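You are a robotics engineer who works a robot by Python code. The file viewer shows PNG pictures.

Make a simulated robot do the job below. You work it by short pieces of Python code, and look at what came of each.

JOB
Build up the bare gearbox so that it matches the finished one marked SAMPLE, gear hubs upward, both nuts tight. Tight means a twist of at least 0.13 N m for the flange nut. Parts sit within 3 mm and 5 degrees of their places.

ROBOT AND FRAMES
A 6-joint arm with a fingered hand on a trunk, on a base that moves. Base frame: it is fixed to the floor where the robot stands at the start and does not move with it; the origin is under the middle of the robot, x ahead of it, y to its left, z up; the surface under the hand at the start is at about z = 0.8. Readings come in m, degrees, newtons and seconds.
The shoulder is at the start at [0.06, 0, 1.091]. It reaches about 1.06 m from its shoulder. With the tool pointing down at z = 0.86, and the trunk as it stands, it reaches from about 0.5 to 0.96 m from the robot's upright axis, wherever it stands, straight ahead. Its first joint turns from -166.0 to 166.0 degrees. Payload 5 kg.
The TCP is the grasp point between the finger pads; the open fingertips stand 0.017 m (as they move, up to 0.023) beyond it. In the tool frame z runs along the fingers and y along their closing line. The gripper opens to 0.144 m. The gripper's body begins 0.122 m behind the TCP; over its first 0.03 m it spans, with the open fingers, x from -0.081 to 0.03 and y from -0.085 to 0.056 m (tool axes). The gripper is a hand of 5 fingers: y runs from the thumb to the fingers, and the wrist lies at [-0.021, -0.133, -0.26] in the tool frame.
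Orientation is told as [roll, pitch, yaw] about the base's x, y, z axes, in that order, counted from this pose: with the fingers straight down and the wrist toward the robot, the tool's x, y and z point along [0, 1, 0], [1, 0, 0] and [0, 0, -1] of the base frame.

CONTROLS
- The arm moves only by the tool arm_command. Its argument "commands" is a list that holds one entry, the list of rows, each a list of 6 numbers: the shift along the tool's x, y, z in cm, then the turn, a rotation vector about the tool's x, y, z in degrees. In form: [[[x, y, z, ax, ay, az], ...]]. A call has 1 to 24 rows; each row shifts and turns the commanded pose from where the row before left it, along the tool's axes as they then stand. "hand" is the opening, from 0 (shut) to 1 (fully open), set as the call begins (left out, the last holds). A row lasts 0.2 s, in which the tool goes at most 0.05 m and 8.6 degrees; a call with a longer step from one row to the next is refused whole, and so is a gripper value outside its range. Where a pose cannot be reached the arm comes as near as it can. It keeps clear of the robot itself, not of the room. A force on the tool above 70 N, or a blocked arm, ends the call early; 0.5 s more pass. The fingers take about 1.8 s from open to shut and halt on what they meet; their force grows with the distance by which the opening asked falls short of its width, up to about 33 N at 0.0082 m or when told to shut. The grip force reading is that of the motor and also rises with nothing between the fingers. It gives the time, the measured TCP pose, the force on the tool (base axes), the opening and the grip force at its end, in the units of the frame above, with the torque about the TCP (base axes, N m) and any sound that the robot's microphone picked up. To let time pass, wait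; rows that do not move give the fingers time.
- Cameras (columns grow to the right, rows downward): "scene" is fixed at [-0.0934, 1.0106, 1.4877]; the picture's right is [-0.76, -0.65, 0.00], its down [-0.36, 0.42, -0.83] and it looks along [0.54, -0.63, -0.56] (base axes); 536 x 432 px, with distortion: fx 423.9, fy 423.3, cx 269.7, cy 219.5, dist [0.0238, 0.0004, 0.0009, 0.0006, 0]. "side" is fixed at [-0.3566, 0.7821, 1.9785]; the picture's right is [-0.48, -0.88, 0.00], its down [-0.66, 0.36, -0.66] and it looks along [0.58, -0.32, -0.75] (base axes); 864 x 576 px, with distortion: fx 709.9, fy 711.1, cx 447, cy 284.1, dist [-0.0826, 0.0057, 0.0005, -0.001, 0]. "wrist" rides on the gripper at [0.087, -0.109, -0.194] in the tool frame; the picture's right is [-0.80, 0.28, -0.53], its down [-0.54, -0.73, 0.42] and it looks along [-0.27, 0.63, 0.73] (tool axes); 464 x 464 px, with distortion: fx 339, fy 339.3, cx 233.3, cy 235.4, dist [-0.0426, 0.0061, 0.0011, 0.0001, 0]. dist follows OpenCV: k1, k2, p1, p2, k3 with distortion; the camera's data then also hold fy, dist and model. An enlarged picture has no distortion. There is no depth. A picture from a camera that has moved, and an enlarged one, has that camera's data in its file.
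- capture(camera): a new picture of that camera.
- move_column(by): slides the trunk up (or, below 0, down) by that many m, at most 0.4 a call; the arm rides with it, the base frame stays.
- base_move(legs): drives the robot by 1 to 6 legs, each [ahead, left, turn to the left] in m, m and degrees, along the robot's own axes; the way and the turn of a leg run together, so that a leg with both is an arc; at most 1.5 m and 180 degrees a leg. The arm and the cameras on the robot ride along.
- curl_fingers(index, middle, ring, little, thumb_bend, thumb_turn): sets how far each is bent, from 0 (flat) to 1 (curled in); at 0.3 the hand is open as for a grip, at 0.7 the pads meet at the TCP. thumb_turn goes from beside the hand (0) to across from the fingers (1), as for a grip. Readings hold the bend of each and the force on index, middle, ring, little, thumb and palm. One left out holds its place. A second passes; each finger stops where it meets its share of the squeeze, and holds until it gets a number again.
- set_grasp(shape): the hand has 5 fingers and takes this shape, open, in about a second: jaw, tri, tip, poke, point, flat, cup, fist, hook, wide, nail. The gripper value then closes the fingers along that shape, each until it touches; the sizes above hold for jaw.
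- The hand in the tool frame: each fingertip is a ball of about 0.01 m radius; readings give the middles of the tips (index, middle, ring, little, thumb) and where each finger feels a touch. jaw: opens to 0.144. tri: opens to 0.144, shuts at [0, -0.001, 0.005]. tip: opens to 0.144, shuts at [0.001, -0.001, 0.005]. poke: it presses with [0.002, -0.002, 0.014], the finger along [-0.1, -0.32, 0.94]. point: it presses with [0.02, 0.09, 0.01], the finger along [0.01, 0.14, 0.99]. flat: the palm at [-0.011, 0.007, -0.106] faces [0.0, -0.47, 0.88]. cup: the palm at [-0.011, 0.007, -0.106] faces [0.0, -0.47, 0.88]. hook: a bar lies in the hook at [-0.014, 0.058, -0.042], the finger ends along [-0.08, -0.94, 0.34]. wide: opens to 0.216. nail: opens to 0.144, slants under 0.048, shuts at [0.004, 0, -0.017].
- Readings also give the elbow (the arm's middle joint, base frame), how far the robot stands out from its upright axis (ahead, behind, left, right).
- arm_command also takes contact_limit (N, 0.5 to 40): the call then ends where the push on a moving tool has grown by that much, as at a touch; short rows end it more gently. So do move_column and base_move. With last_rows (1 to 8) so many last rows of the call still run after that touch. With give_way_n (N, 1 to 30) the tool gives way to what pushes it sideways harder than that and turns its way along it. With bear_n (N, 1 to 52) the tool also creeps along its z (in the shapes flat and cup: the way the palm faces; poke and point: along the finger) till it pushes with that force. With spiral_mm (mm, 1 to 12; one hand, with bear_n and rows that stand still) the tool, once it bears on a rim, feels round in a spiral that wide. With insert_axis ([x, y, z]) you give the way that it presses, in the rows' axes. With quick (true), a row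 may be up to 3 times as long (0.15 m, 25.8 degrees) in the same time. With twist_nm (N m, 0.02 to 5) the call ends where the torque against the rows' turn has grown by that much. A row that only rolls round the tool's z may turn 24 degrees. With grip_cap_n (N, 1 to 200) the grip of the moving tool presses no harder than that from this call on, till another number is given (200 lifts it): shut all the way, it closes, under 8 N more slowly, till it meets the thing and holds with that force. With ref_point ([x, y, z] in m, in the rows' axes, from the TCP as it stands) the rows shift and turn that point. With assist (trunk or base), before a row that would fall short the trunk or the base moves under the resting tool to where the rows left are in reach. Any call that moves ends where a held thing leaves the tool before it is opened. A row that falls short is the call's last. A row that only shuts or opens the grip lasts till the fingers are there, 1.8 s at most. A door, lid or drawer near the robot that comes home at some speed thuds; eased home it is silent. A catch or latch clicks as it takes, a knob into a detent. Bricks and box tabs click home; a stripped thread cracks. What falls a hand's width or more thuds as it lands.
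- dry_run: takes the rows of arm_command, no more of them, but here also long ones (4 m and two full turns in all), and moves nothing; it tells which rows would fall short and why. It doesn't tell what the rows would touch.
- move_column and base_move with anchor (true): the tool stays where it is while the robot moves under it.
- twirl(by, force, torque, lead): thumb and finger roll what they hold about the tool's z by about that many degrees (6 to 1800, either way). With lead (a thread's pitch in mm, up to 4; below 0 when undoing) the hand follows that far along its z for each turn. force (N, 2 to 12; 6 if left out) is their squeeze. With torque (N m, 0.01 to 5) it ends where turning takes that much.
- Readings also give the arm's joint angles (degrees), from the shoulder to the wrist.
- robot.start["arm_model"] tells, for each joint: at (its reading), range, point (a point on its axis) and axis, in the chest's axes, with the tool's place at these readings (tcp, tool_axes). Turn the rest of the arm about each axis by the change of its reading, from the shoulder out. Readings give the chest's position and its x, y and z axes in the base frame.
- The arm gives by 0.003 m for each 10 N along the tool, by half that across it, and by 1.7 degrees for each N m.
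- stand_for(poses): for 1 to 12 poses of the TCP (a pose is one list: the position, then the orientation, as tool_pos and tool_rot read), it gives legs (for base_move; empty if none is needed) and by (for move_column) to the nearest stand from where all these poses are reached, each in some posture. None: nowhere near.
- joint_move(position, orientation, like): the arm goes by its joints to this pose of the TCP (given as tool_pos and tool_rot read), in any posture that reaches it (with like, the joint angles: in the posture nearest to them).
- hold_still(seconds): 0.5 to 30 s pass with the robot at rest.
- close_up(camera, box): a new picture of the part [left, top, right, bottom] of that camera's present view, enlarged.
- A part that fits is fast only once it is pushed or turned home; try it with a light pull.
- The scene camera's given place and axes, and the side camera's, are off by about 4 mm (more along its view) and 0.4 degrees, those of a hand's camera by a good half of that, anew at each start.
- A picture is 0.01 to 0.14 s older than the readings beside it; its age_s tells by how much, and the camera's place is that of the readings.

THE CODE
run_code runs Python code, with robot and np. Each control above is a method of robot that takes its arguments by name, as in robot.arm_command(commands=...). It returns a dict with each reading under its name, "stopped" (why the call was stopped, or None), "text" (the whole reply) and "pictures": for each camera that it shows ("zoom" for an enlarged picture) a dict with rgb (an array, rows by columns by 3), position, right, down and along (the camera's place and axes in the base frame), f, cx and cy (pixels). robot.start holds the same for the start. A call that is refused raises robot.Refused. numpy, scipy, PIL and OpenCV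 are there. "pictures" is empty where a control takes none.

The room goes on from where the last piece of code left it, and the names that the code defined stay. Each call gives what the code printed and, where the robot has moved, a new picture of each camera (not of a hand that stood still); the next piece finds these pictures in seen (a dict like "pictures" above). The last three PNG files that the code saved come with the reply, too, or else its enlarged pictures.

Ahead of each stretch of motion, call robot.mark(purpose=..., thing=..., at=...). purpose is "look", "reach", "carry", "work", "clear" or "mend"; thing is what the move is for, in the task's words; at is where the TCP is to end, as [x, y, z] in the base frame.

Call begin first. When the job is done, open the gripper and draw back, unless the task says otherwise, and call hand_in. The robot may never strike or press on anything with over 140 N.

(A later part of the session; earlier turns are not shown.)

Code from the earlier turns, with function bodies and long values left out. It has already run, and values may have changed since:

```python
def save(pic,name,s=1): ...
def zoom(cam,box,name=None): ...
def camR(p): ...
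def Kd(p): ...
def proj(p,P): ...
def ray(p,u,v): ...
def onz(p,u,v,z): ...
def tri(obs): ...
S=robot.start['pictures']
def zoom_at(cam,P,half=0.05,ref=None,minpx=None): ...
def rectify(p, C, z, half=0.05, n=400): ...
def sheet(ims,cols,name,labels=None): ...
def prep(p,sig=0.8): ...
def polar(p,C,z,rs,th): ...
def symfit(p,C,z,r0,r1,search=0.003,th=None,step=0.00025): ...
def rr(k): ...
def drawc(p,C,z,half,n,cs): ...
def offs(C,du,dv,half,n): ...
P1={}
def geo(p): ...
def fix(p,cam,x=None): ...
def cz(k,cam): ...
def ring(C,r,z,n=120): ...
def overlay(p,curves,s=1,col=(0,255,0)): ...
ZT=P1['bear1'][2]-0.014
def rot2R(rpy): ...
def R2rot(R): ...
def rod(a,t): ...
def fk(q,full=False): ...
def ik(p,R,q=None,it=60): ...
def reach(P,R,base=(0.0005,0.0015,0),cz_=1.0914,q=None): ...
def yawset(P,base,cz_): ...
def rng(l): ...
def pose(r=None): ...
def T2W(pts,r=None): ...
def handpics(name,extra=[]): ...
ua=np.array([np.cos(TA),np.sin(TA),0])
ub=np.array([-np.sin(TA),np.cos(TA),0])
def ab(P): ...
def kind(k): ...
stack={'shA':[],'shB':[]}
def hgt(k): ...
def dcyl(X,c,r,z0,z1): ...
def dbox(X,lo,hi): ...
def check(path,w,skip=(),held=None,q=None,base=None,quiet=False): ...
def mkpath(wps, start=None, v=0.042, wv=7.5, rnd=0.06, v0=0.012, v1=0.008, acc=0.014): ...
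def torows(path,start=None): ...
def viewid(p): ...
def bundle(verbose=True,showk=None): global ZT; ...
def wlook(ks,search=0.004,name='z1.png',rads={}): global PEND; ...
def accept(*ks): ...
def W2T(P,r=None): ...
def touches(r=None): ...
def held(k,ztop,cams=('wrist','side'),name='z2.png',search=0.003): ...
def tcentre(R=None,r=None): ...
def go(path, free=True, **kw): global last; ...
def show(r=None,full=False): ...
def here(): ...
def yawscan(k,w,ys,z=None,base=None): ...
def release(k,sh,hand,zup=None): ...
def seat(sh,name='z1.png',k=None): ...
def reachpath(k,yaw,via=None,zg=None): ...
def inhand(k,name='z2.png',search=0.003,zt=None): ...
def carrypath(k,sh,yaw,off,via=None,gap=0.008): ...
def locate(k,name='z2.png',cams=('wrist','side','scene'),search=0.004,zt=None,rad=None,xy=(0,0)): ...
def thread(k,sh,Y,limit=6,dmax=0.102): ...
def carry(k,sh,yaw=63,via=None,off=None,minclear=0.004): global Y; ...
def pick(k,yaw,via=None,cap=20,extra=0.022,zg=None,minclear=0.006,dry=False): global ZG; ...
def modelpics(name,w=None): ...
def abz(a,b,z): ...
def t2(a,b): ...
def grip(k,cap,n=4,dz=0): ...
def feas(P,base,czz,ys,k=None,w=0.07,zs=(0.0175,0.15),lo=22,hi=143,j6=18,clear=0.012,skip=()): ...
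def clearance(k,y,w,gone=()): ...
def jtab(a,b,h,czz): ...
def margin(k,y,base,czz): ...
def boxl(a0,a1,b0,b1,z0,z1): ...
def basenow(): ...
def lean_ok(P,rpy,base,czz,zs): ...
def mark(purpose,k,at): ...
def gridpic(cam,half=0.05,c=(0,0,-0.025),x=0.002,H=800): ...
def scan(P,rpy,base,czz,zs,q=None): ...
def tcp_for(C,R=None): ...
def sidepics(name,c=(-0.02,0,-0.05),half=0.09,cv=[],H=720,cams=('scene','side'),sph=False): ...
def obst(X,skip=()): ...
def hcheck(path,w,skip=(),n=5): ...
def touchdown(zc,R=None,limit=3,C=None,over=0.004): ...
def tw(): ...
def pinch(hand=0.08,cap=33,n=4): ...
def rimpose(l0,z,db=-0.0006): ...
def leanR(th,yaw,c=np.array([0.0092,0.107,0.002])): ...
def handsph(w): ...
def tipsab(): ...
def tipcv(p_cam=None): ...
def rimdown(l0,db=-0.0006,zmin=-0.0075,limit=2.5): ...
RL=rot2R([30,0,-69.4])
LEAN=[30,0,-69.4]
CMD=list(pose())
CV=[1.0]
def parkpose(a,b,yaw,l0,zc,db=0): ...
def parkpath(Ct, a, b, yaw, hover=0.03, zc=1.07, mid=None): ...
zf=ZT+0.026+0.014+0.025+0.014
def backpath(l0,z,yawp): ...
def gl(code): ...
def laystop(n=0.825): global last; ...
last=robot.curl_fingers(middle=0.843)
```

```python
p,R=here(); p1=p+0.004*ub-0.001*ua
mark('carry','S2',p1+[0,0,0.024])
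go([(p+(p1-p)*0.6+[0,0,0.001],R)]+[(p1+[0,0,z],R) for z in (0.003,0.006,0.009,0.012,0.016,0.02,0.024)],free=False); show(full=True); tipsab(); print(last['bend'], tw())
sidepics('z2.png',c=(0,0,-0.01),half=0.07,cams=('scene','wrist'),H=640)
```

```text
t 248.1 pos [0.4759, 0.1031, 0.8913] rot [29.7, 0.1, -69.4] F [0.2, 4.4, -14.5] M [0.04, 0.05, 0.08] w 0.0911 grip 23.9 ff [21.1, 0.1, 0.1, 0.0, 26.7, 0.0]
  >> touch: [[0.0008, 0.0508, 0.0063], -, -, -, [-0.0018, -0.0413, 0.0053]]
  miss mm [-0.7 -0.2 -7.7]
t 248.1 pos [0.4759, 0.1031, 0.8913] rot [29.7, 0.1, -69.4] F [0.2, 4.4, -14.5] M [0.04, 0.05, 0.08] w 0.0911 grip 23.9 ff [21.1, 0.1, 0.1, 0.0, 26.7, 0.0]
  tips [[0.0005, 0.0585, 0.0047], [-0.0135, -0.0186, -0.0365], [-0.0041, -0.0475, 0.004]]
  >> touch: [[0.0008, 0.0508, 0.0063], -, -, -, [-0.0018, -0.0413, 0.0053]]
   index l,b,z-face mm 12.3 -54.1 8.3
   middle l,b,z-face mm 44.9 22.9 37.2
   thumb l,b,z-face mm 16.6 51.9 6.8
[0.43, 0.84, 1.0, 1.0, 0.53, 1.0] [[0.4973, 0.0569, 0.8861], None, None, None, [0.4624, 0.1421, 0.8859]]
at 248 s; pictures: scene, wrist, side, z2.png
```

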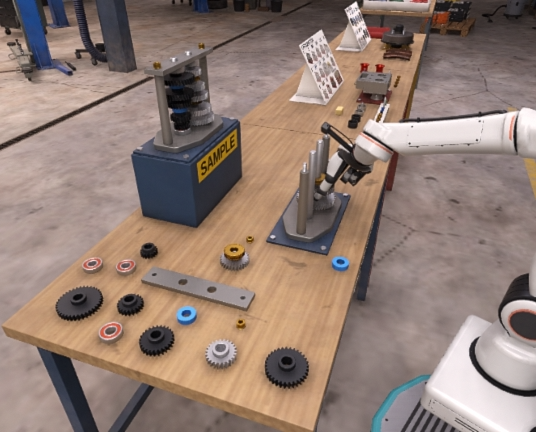

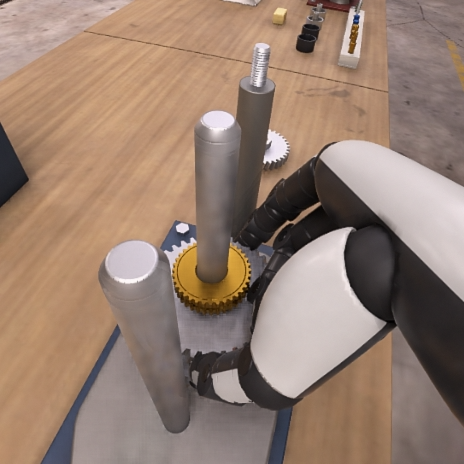

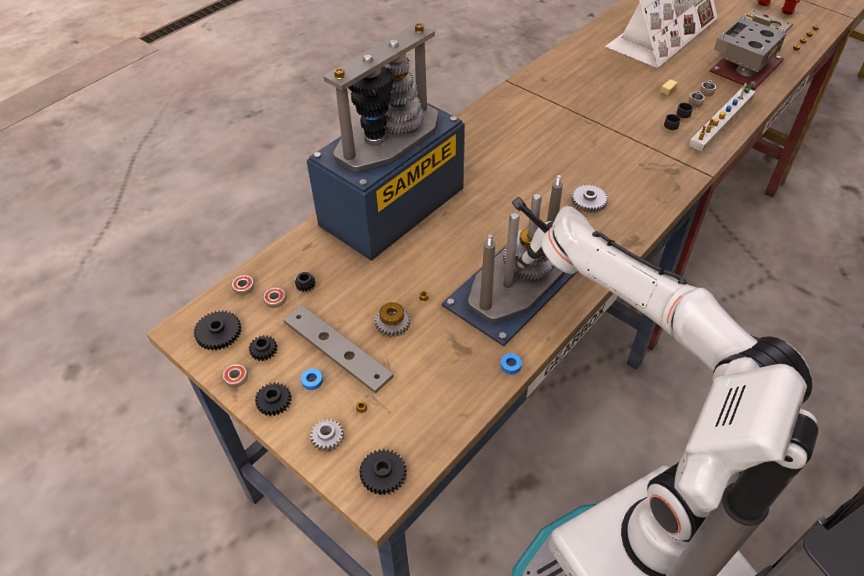

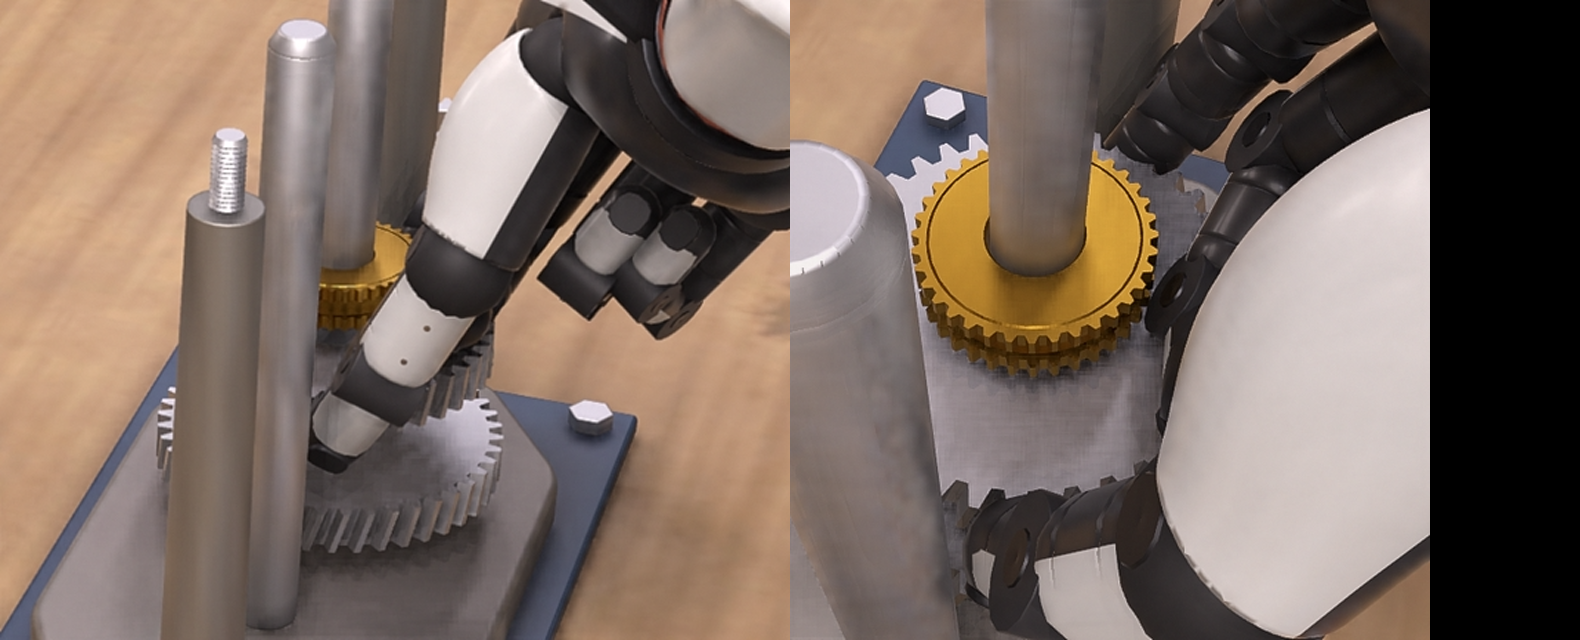

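```python
p,R=here(); p1=p+0.005*ub+0.0005*ua
go([(p+(p1-p)*0.5,R),(p1,R)],free=False); tipsab()
def ringT(k,ztop,r0,r1,xy=None,search=0.004):
    X=np.r_[(P1['shB'] if xy is None else xy)[:2],ztop]; ref=fix(robot.capture(camera='wrist')['pictures']['wrist'],'wrist')
    raw=zoom_at('wrist',X,0.05,ref=ref); prep(raw); return fix(raw,'wrist')
save(ringT('brass2',0.92,0,0),'z1.png')
last=robot.curl_fingers(middle=0.828); show(full=True); tipsab(); print(last['bend'],tw())
last=robot.hold_still(seconds=0.6); show(full=True); tipsab(); print(last['bend'],tw())
save(ringT('brass2',0.92,0,0),'z3.png')
sidepics('z2.png',c=(0,0,-0.01),half=0.07,cams=('scene','wrist'),H=640)
```

```text
t 248.8 pos [0.4755, 0.1068, 0.8935] rot [29.8, 0.0, -69.5] F [1.2, 0.2, -12.7] M [0.02, 0.03, 0.0] w 0.0911 grip 24.8 ff [24.4, 0.0, 0.1, 0.0, 24.7, 0.0]
  >> touch: [[0.0015, 0.0529, 0.0064], -, -, -, [-0.0014, -0.0385, 0.005]]
  miss mm [ 0.9 -1.2  2.2]
   index l,b,z-face mm 11.8 -50.7 10.8
   middle l,b,z-face mm 44.0 26.6 39.4
   thumb l,b,z-face mm 14.3 56.2 9.0
t 250.1 pos [0.4764, 0.109, 0.8966] rot [29.9, -0.1, -69.3] F [-5.4, 5.0, -8.1] M [-0.01, 0.02, 0.06] w 0.0913 grip 19.5 ff [16.2, 0.1, 0.0, 0.0, 22.8, 0.1]
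  tips [[-0.0014, 0.0622, 0.0053], [-0.0132, -0.017, -0.0334], [-0.0037, -0.0433, 0.0036]]
  >> mean force: [-1.69, 2.2, -9.79]
  >> touch: [[0.0007, 0.056, 0.0066], -, -, -, [-0.0028, -0.0352, 0.0046]]
   index l,b,z-face mm 11.0 -52.5 12.3
   middle l,b,z-face mm 40.6 26.7 39.8
   thumb l,b,z-face mm 14.0 53.0 12.5
[0.4, 0.83, 1.0, 1.0, 0.55, 1.0] [[0.4998, 0.058, 0.8913], None, None, None, [0.4638, 0.1419, 0.8912]]
t 250.7 pos [0.4763, 0.109, 0.8964] rot [29.9, -0.1, -69.3] F [-5.0, 5.8, -9.0] M [-0.02, 0.08, 0.09] w 0.0912 grip 20.6 ff [16.3, 1.7, 0.1, 0.2, 23.1, 0.0]
  tips [[-0.0002, 0.0632, 0.0048], [-0.013, -0.0183, -0.0326], [-0.0037, -0.0433, 0.0036]]
  >> mean force: [-5.24, 5.11, -8.48]
  >> touch: [[0.0007, 0.0552, 0.006], [-0.0215, 0.0064, -0.0152], -, -, [-0.0038, -0.0352, 0.0054]]
   index l,b,z-face mm 10.3 -53.4 13.1
   middle l,b,z-face mm 40.2 28.1 39.0
   thumb l,b,z-face mm 14.1 53.1 12.3
[0.4, 0.83, 1.0, 1.0, 0.55, 1.0] [[0.4992, 0.0586, 0.8916], [0.454, 0.0938, 0.8989], None, None, [0.4633, 0.1417, 0.8898]]
at 251 s; pictures: scene, wrist, side, z1.png, z3.png, z2.png
```

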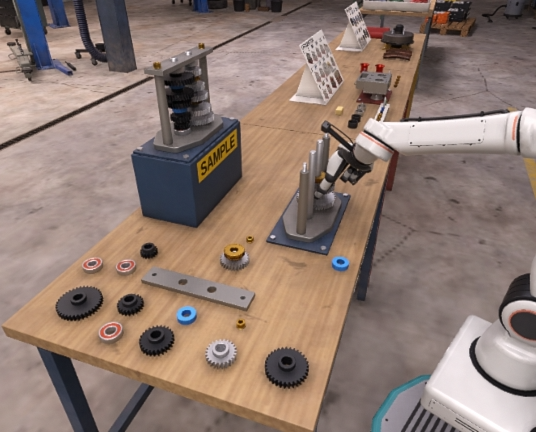

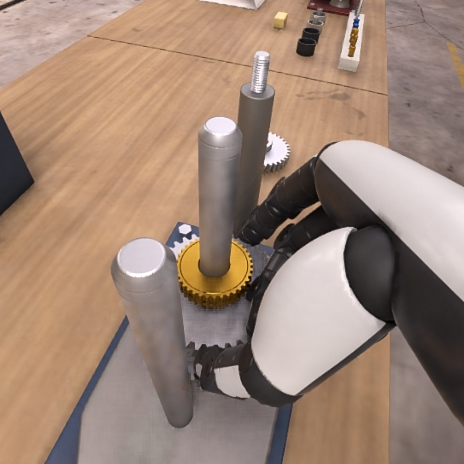

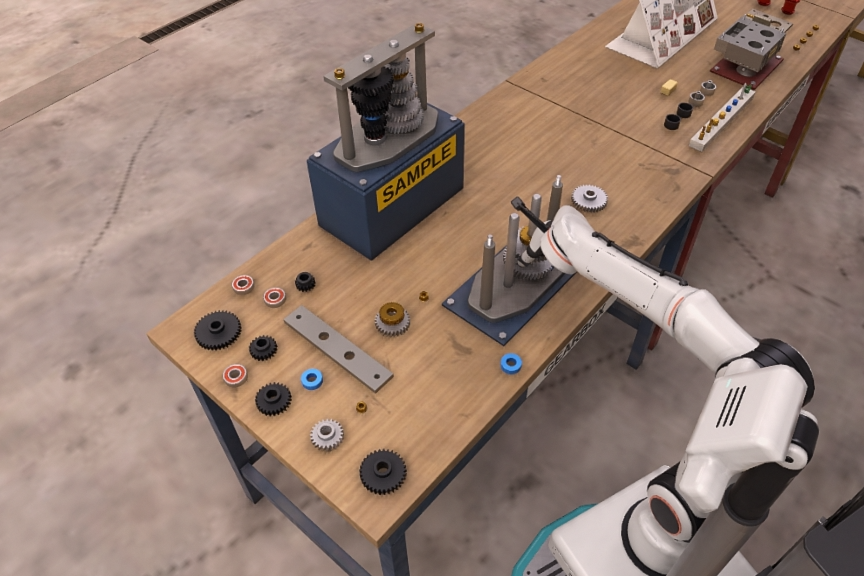

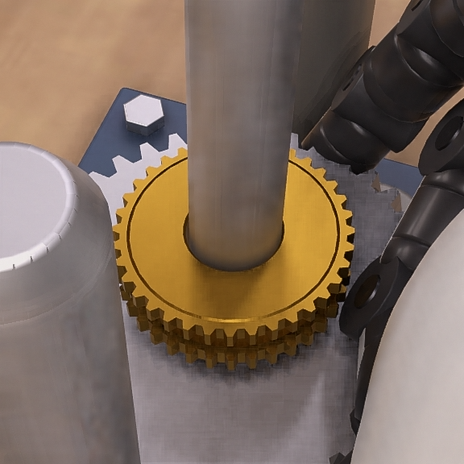

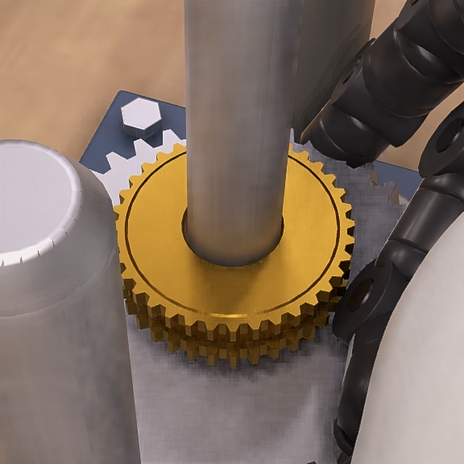

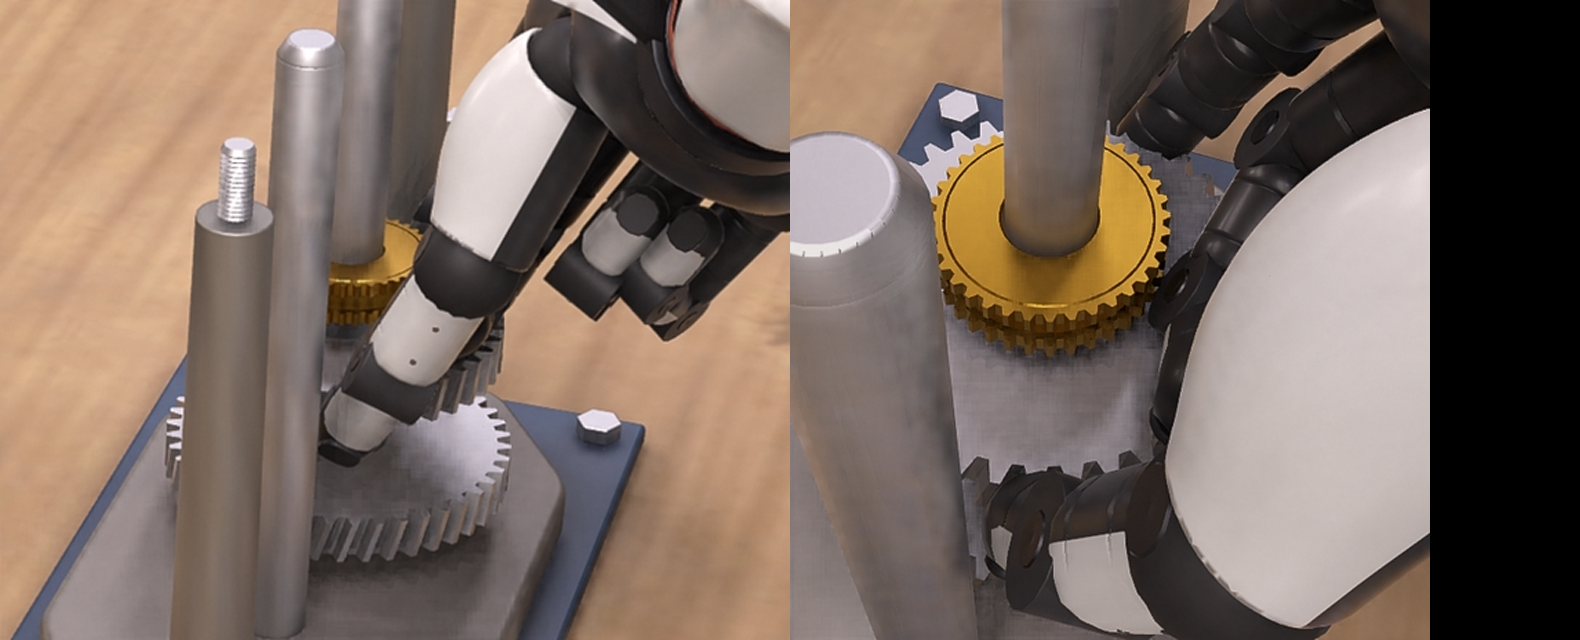

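```python
CMD[0],CMD[1]=pose()
p,R=here()
mark('carry','S2',p+[0,0,0.02])
go([(p+[0,0,z],R) for z in (0.003,0.007,0.012,0.017,0.02)],free=False); show(full=True); tipsab(); print(last['bend'], tw())
sidepics('z2.png',c=(0,0,-0.01),half=0.07,cams=('scene','wrist'),H=640)
```

```text
t 252.2 pos [0.4749, 0.1097, 0.9123] rot [29.8, 0.1, -69.3] F [-4.9, 5.6, -13.9] M [0.03, 0.09, 0.05] w 0.0911 grip 19.7 ff [15.7, 0.1, 0.0, 0.0, 23.8, 0.0]
  >> touch: [[0.0013, 0.0558, 0.0059], -, -, -, [-0.004, -0.0355, 0.0044]]
  miss mm [-1.4  0.7 -4.1]
t 252.2 pos [0.4749, 0.1097, 0.9123] rot [29.8, 0.1, -69.3] F [-4.9, 5.6, -13.9] M [0.03, 0.09, 0.05] w 0.0911 grip 19.7 ff [15.7, 0.1, 0.0, 0.0, 23.8, 0.0]
  tips [[-0.0002, 0.0632, 0.0048], [-0.0138, -0.0202, -0.0347], [-0.0044, -0.0433, 0.0043]]
  >> touch: [[0.0013, 0.0558, 0.0059], -, -, -, [-0.004, -0.0355, 0.0044]]
   index l,b,z-face mm 11.3 -52.3 28.8
   middle l,b,z-face mm 42.9 31.0 56.5
   thumb l,b,z-face mm 15.4 54.2 27.4
[0.4, 0.84, 1.0, 1.0, 0.55, 1.0] [[0.4984, 0.0589, 0.9077], None, None, None, [0.4611, 0.1425, 0.9066]]
at 252 s; pictures: scene, wrist, side, z2.png
```

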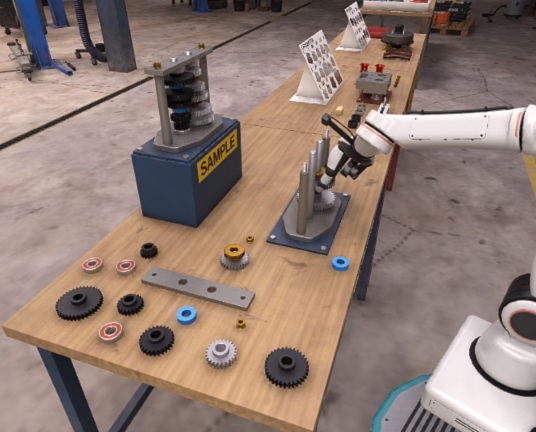

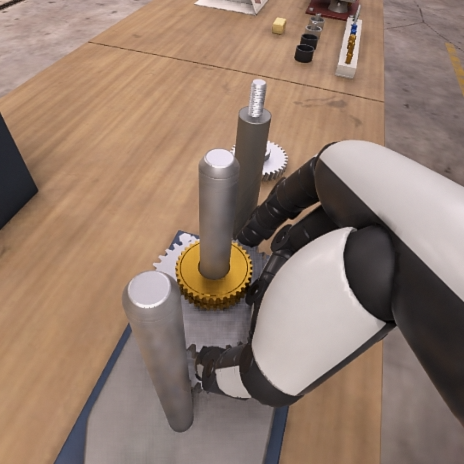

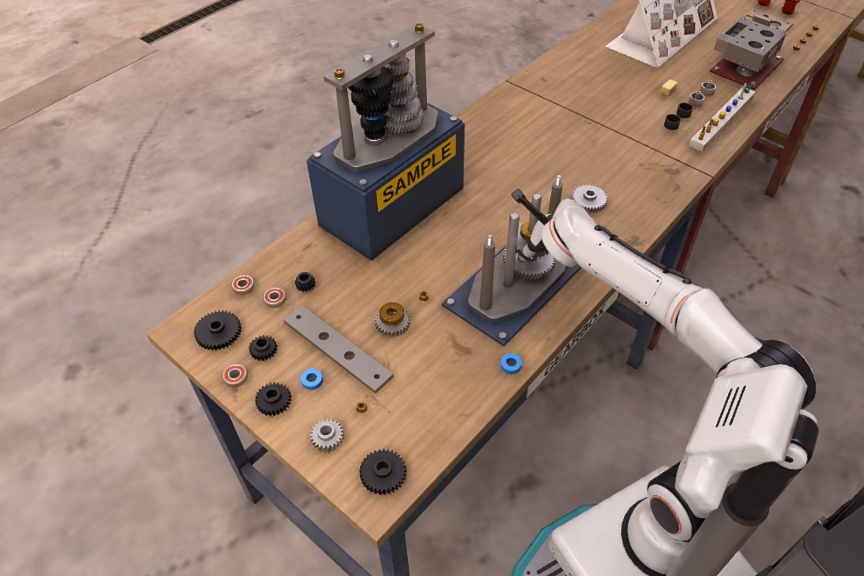

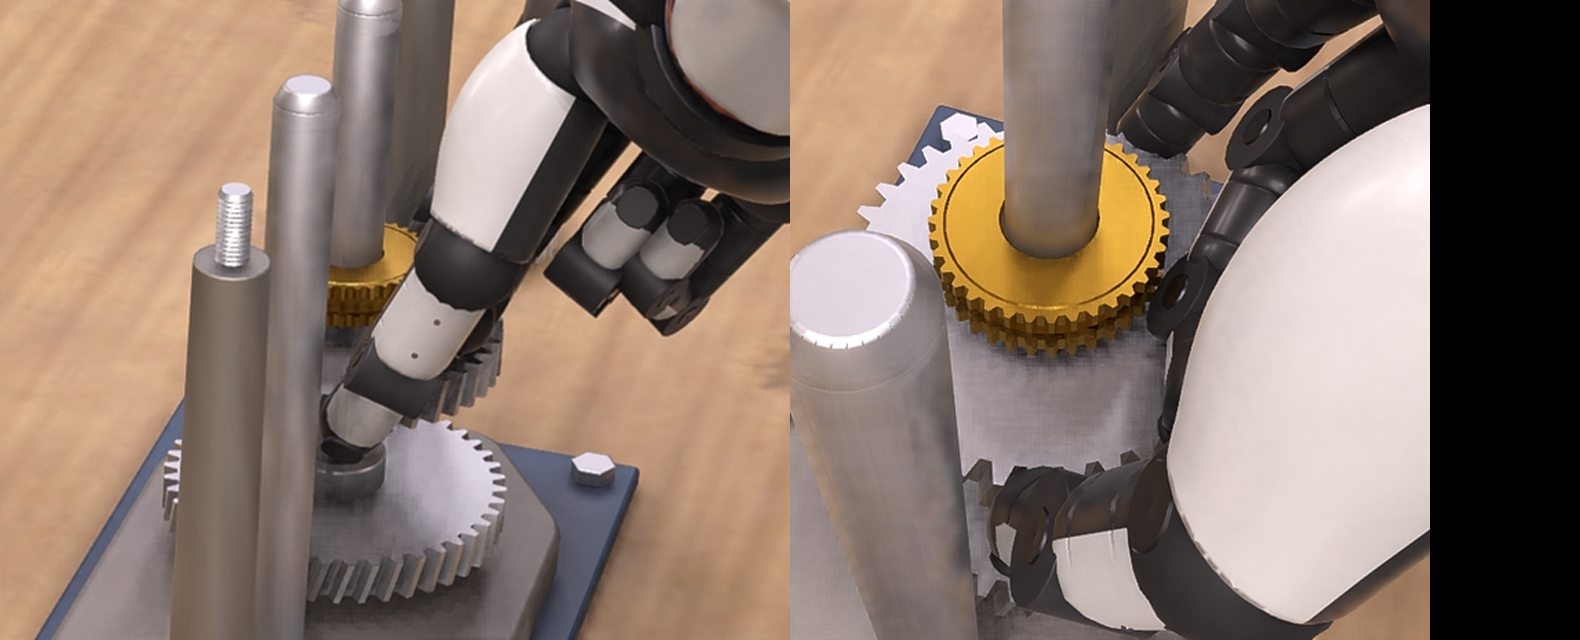

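```python
p,R=here(); p1=p+0.0062*ub-0.0015*ua
path=[(p+(p1-p)*f+[0,0,z],R) for f,z in ((0.5,0.001),(1,0.004),(1,0.011),(1,0.021),(1,0.033),(1,0.045),(1,0.057),(1,0.069),(1,0.080),(1,0.089),(1,0.094))]
mark('carry','S2',path[-1][0]); go(path,free=False); show(full=True); tipsab(); print(last['bend'], tw())
sidepics('z2.png',c=(0,0,-0.01),half=0.07,cams=('scene','wrist'),H=640)
```

```text
t 253.9 pos [0.4717, 0.1105, 0.9564] rot [30.4, -0.4, -69.3] F [0.1, -0.1, 1.9] M [-0.01, 0.0, 0.01] w 0.0373 grip 0.0 ff [0.0, 0.0, 0.0, 0.0, 0.1, 0.1]
  >> stopped in row 7: the held thing left the tool; the commanded pose is now the measured one
  miss mm [  0.4  -4.5 -49.9]
t 253.9 pos [0.4717, 0.1105, 0.9564] rot [30.4, -0.4, -69.3] F [0.1, -0.1, 1.9] M [-0.01, 0.0, 0.01] w 0.0373 grip 0.0 ff [0.0, 0.0, 0.0, 0.0, 0.1, 0.1]
  tips [[0.0011, 0.0411, 0.0053], [-0.013, -0.0155, -0.0283], [0.0045, -0.0112, -0.0025]]
  >> stopped in row 7: the held thing left the tool; the commanded pose is now the measured one
   index l,b,z-face mm 12.7 -28.3 73.6
   middle l,b,z-face mm 41.9 28.4 95.0
   thumb l,b,z-face mm 13.8 24.0 81.7
[0.53, 0.82, 1.0, 1.0, 0.61, 1.0] []
at 254 s; pictures: scene, wrist, side, z2.png
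```

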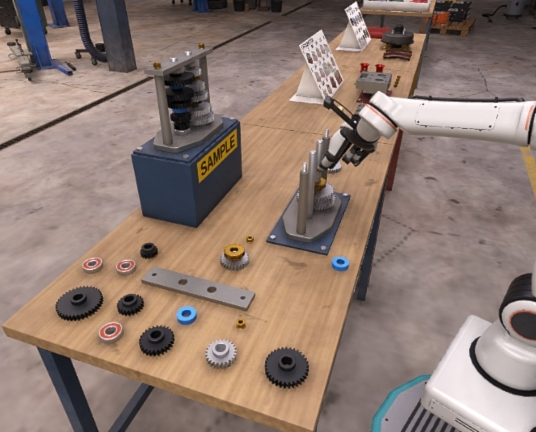

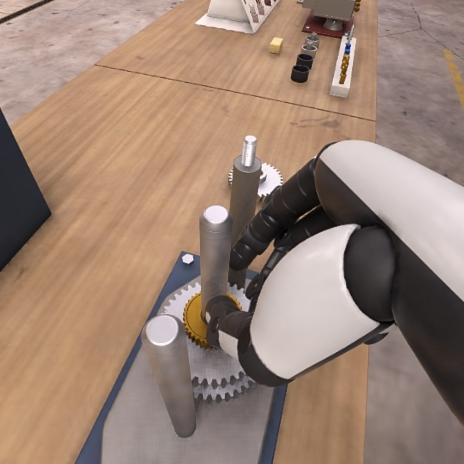

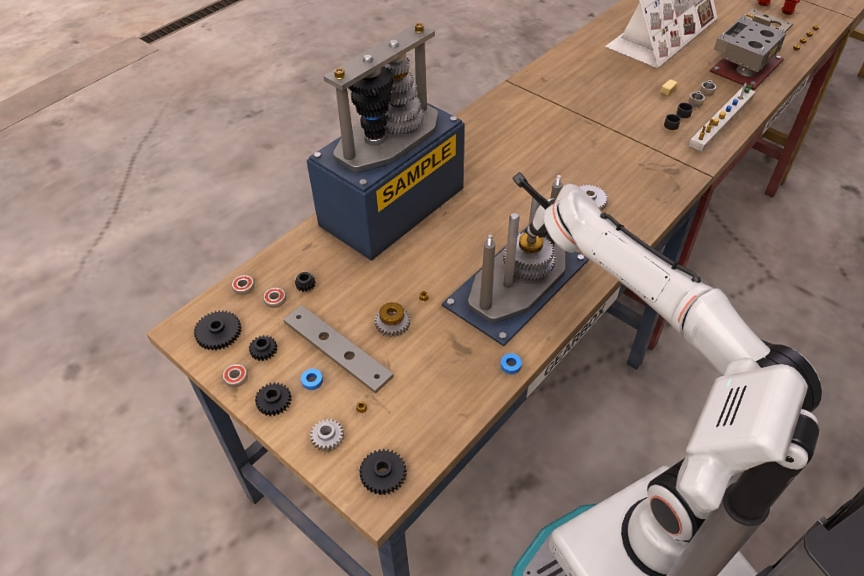

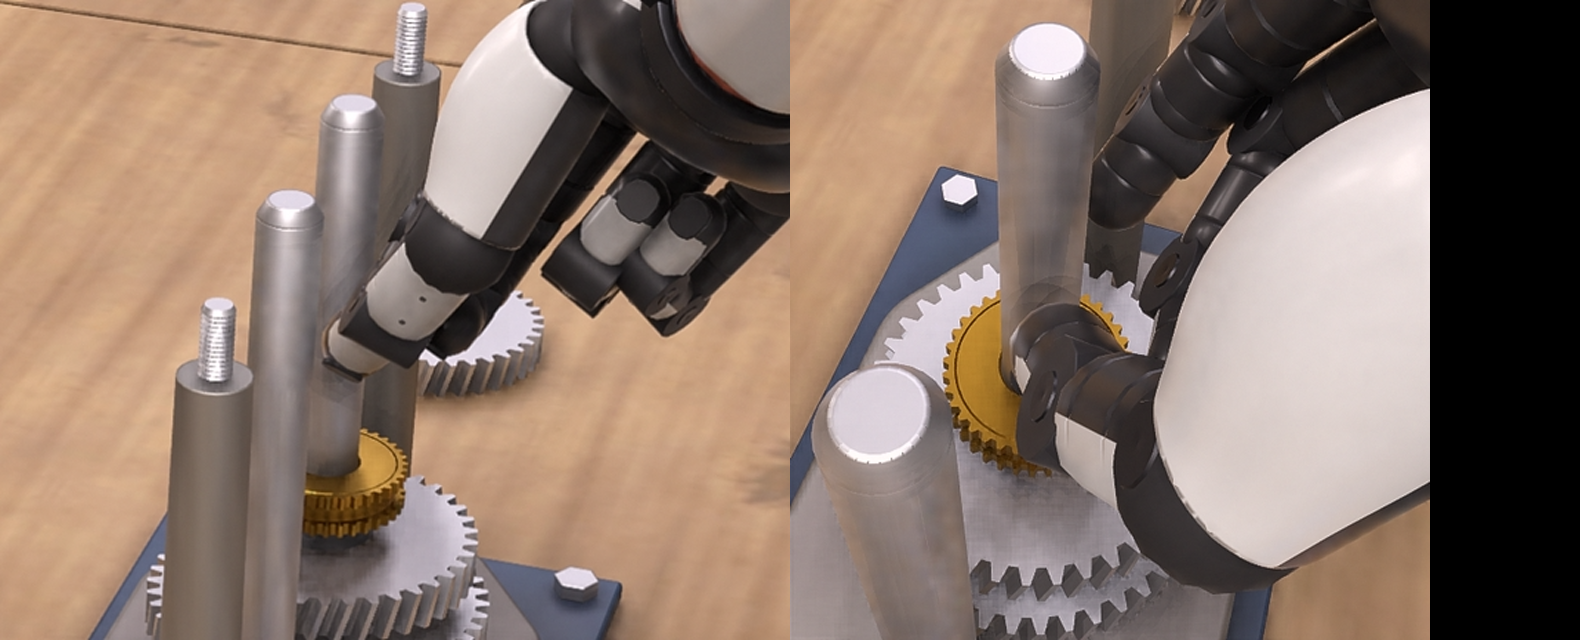

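```python
CMD[0],CMD[1]=pose(); CV[0]=1.0
def side_fit(k,X,cams=('side',),rad=None,search=0.006,name=None):
    out=[];ims=[]
    for cam in cams:
        ref=fix(robot.capture(camera=cam)['pictures'][cam],cam) if cam=='wrist' else fix(S[cam],cam)
        raw=zoom_at(cam,X,0.05,ref=ref); prep(raw); p=fix(raw,cam)
        c,s,pk=symfit(p,X,X[2],*(rad or rr(k)),search=search,step=0.0003); out.append(c); print(cam,k,c.round(4),((c-X)*1000).round(1))
        ims.append(drawc(p,c,c[2],0.04,360,[(c,0.0104),(c,0.016),(c,0.0003)]))
    if name: sheet(ims,len(ims),name)
    return out
c=side_fit('S3',P1['S3'],name='z1.png')
zb=zf+0.018
pth=mkpath([(rimpose(0.016,zf+0.068,0.006),LEAN),(rimpose(0.012,zf+0.05,0.001),LEAN),(rimpose(0.0,zb+0.008,0.001),LEAN),(rimpose(0.0,zb,0.001),LEAN)],start=here(),v=0.012,rnd=0.01,v0=0.004,v1=0.004,acc=0.004)
hcheck(pth,0.058,skip=('on_brass2',),n=6); print(len(pth),robot.dry_run(commands=[torows(pth,here())])['text'][:40])
sidepics('z2.png',c=(0,0,0.03),half=0.07,cams=('scene','wrist'),H=640)
```

```text
side S3 [ 0.619  -0.1642  0.8251] [ 2.7 -1.8  0. ]
[('shA', (0.0028, 6, 11)), ('postR', (0.0036, 7, 2)), ('on_S2', (0.0075, 7, 0)), ('shB', (0.011, 0, 0)), ('on_S1', (0.0283, 7, 0)), ('on_bear4', (0.0483, 7, 0))]
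8 every row is in reach
fingertips at the
at 254 s; pictures: scene, wrist, side, z1.png, z2.png
```

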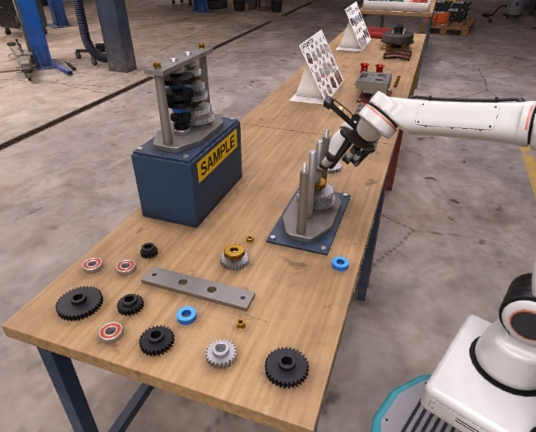

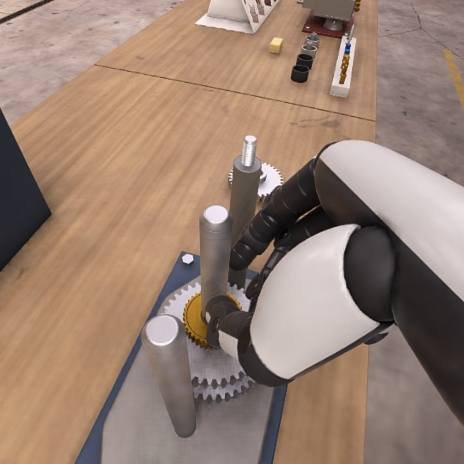

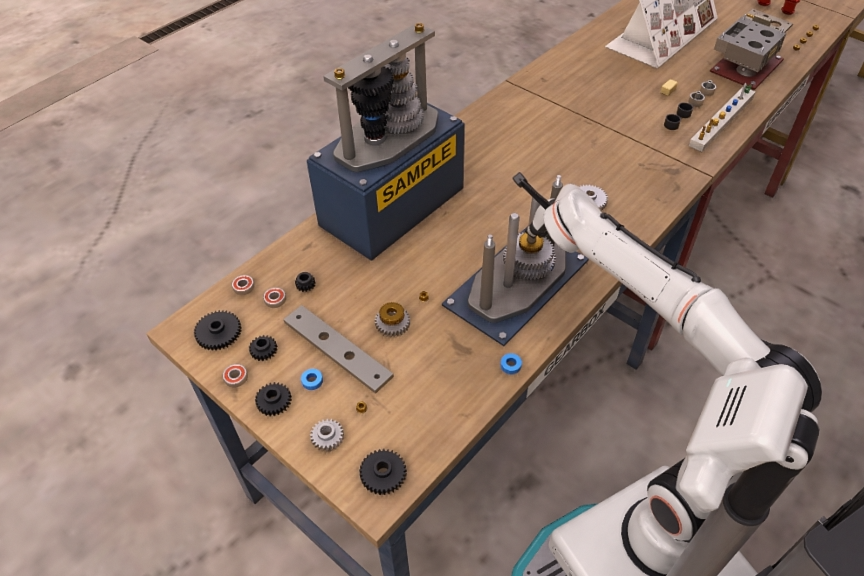

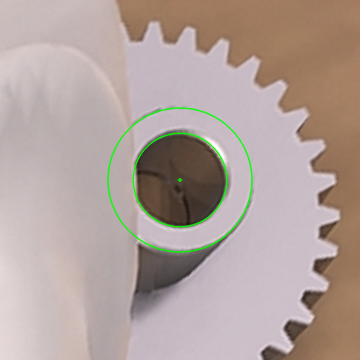

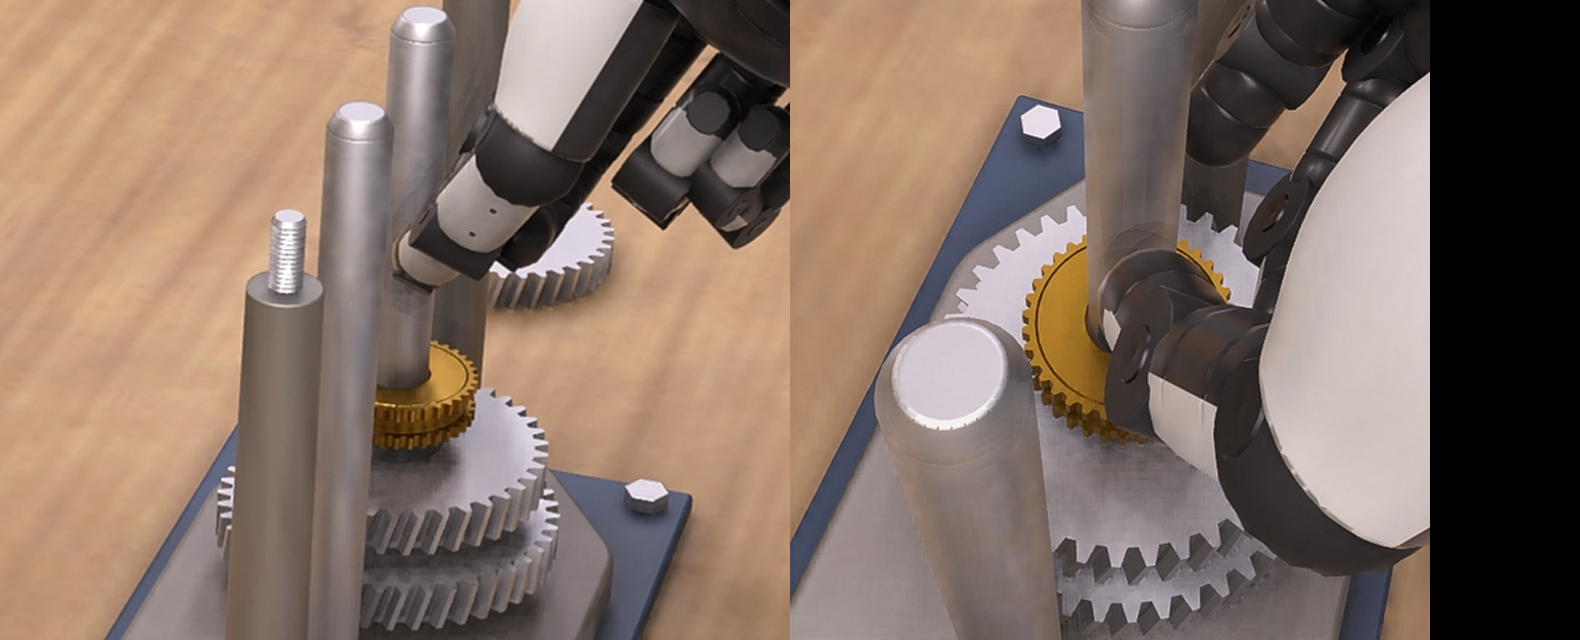

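```python
P1['S3']=np.array([0.6185,-0.1638,ZT+0.025])
pth=mkpath([(rimpose(0.016,zf+0.068,0.005),LEAN),(rimpose(0.012,zf+0.05,0.001),LEAN),(rimpose(0.002,zb+0.010,0.001),LEAN),(rimpose(0.0015,zb+0.001,0.001),LEAN)],start=here(),v=0.012,rnd=0.01,v0=0.004,v1=0.004,acc=0.004)
mark('reach','brass2',pth[-1][0]); go(pth,hand=0.40); tipsab(); print(tw())
if not last['stopped'] and max(last['finger forces'])<1:
    pinch(0.15,18,3); tipsab()
sidepics('z2.png',c=(0,0,-0.01),half=0.07,cams=('scene','wrist'),H=640)
```

```text
t 256.0 pos [0.4889, 0.1049, 0.9012] rot [30.2, 0.0, -69.5] F [0.3, -0.5, -0.6] M [-0.01, -0.01, 0.0] w 0.0595 grip 0.0 ff [0.0, 0.0, 0.0, 0.0, 0.1, 0.1]
  tips [[0.0007, 0.0391, 0.0049], [-0.0124, -0.0047, -0.0675], [-0.0001, -0.04, 0.0046]]
  miss mm [ 1.7  1.2 -1.1]
   index l,b,z-face mm -0.7 -37.6 18.2
   middle l,b,z-face mm 46.9 6.3 74.2
   thumb l,b,z-face mm -0.0 41.5 18.1
[]
t 257.7 pos [0.4887, 0.1047, 0.901] rot [30.1, 0.1, -69.5] F [-0.1, -0.7, 0.1] M [0.02, 0.02, -0.03] w 0.0463 grip 18.1 ff [15.9, 0.1, 0.0, 0.0, 15.4, 0.0]
  tips [[0.001, 0.0332, 0.0061], [-0.0124, -0.0052, -0.0808], [0.0006, -0.0327, 0.0047]]
  >> mean force: [0.03, -0.32, -0.02]
  >> touch: [[0.0008, 0.0261, 0.0063], -, -, -, [-0.0001, -0.0234, 0.0044]]
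  miss mm [ 0.6  0.3 -0.7]
  touch world [[0.5014, 0.0816, 0.8959], None, None, None, [0.4825, 0.1274, 0.8972]]
   index l,b,z-face mm -1.4 -31.8 17.1
   middle l,b,z-face mm 53.8 6.6 85.6
   thumb l,b,z-face mm -0.4 34.1 18.2
at 258 s; pictures: scene, wrist, side, z2.png
```

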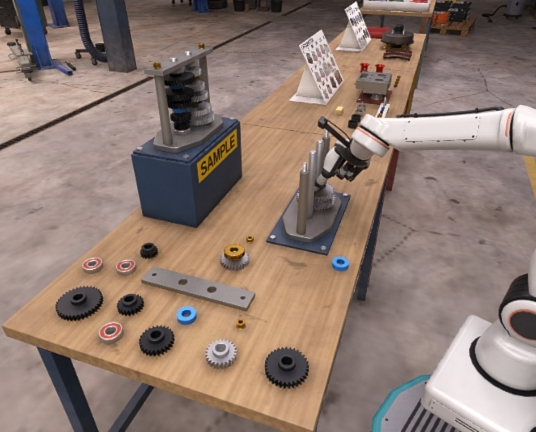

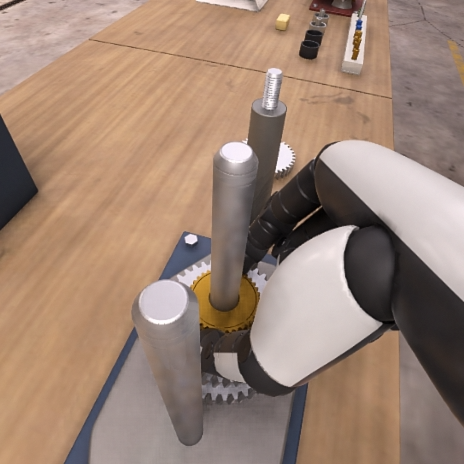

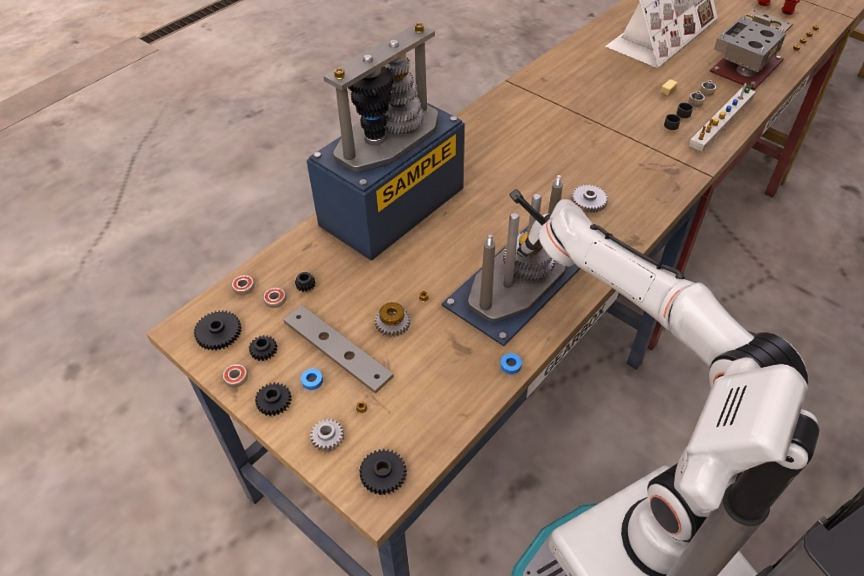

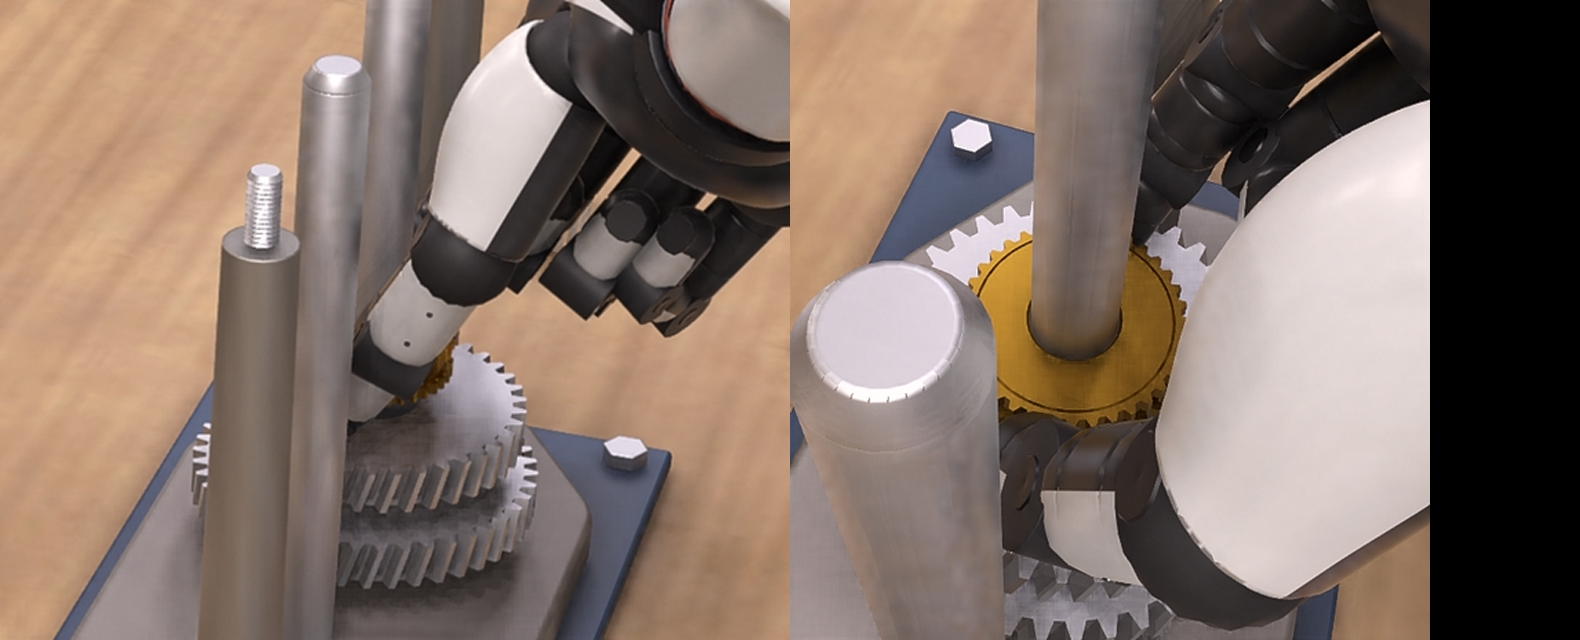

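```python
Ct=np.array([0.0004,0.0013,0.0053])+RL.T@np.array([0,0,-0.0066])
p,R=here(); a_,b_=ab(P1['S3']); Rp=rot2R([30,0,-80]); e=np.r_[P1['S3'][:2],ZT+0.025]-Rp@Ct
up=[(np.r_[p[:2],z],R) for z in (0.906,0.916,0.932,0.95,0.968,0.986,1.004,1.022,1.04)]
path=up+mkpath([([p[0],p[1],1.088],LEAN),([e[0],e[1],1.04],[30,0,-80]),(e+[0,0,0.016],[30,0,-80])],start=up[-1],v=0.036,wv=6,rnd=[0.02,0.07],v0=0.018,v1=0.005,acc=0.008)
check(path,0.05,skip=('on_brass2','table','S3')); print(robot.dry_run(commands=[torows(path[::2],here())])['text'][:40])
mark('carry','brass2',e)
go(path[:9],free=False); 
if not last['stopped']: go(path[9:]); stack['shB'].remove('brass2')
show(full=True)
sidepics('z2.png',c=(0,0,0.01),half=0.06,cams=('side','wrist'),H=640,cv=[ring(P1['S3'],0.016,ZT+0.025),ring(P1['S3'],0.0435,ZT+0.014)])
```

```text
rows 26 ik err 0.0000 max dq [4. 5. 0. 6. 2. 6. 5.] q end [ 22.  26.   0.  79. -42.  41.  78.] 
  nearest [('shA', (0.0055, 0, 11)), ('postR', (0.0057, 0, 2)), ('on_S2', (0.0108, 0, 0)), ('shB', (0.0133, 7, 0))]
every row is in reach
fingertips at the 
t 259.9 pos [0.4865, 0.1057, 1.0401] rot [30.0, 0.1, -69.4] F [0.1, -0.1, -1.8] M [0.04, -0.03, 0.03] w 0.0457 grip 18.0 ff [15.9, 0.0, 0.1, 0.0, 15.9, 0.0]
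  >> touch: [[0.0009, 0.0269, 0.0056], -, -, -, [0.0002, -0.0244, 0.0038]]
  miss mm [-1.6  1.3  0.1]
t 264.4 pos [0.6131, -0.1613, 0.8523] rot [29.8, 0.1, -80.3] F [-0.1, 0.0, -1.6] M [-0.02, -0.02, -0.01] w 0.0459 grip 17.9 ff [15.7, 0.0, 0.0, 0.0, 15.8, 0.0]
  >> touch: [[0.0006, 0.0252, 0.0061], -, -, -, [-0.0009, -0.0239, 0.0035]]
  miss mm [-2.2  1.7  0.2]
t 264.4 pos [0.6131, -0.1613, 0.8523] rot [29.8, 0.1, -80.3] F [-0.1, 0.0, -1.6] M [-0.02, -0.02, -0.01] w 0.0459 grip 17.9 ff [15.7, 0.0, 0.0, 0.0, 15.8, 0.0]
  tips [[0.001, 0.0332, 0.0061], [-0.0119, -0.0034, -0.0827], [0.0006, -0.0327, 0.0047]]
  >> touch: [[0.0006, 0.0252, 0.0061], -, -, -, [-0.0009, -0.0239, 0.0035]]
at 264 s; pictures: scene, wrist, side, z2.png
```

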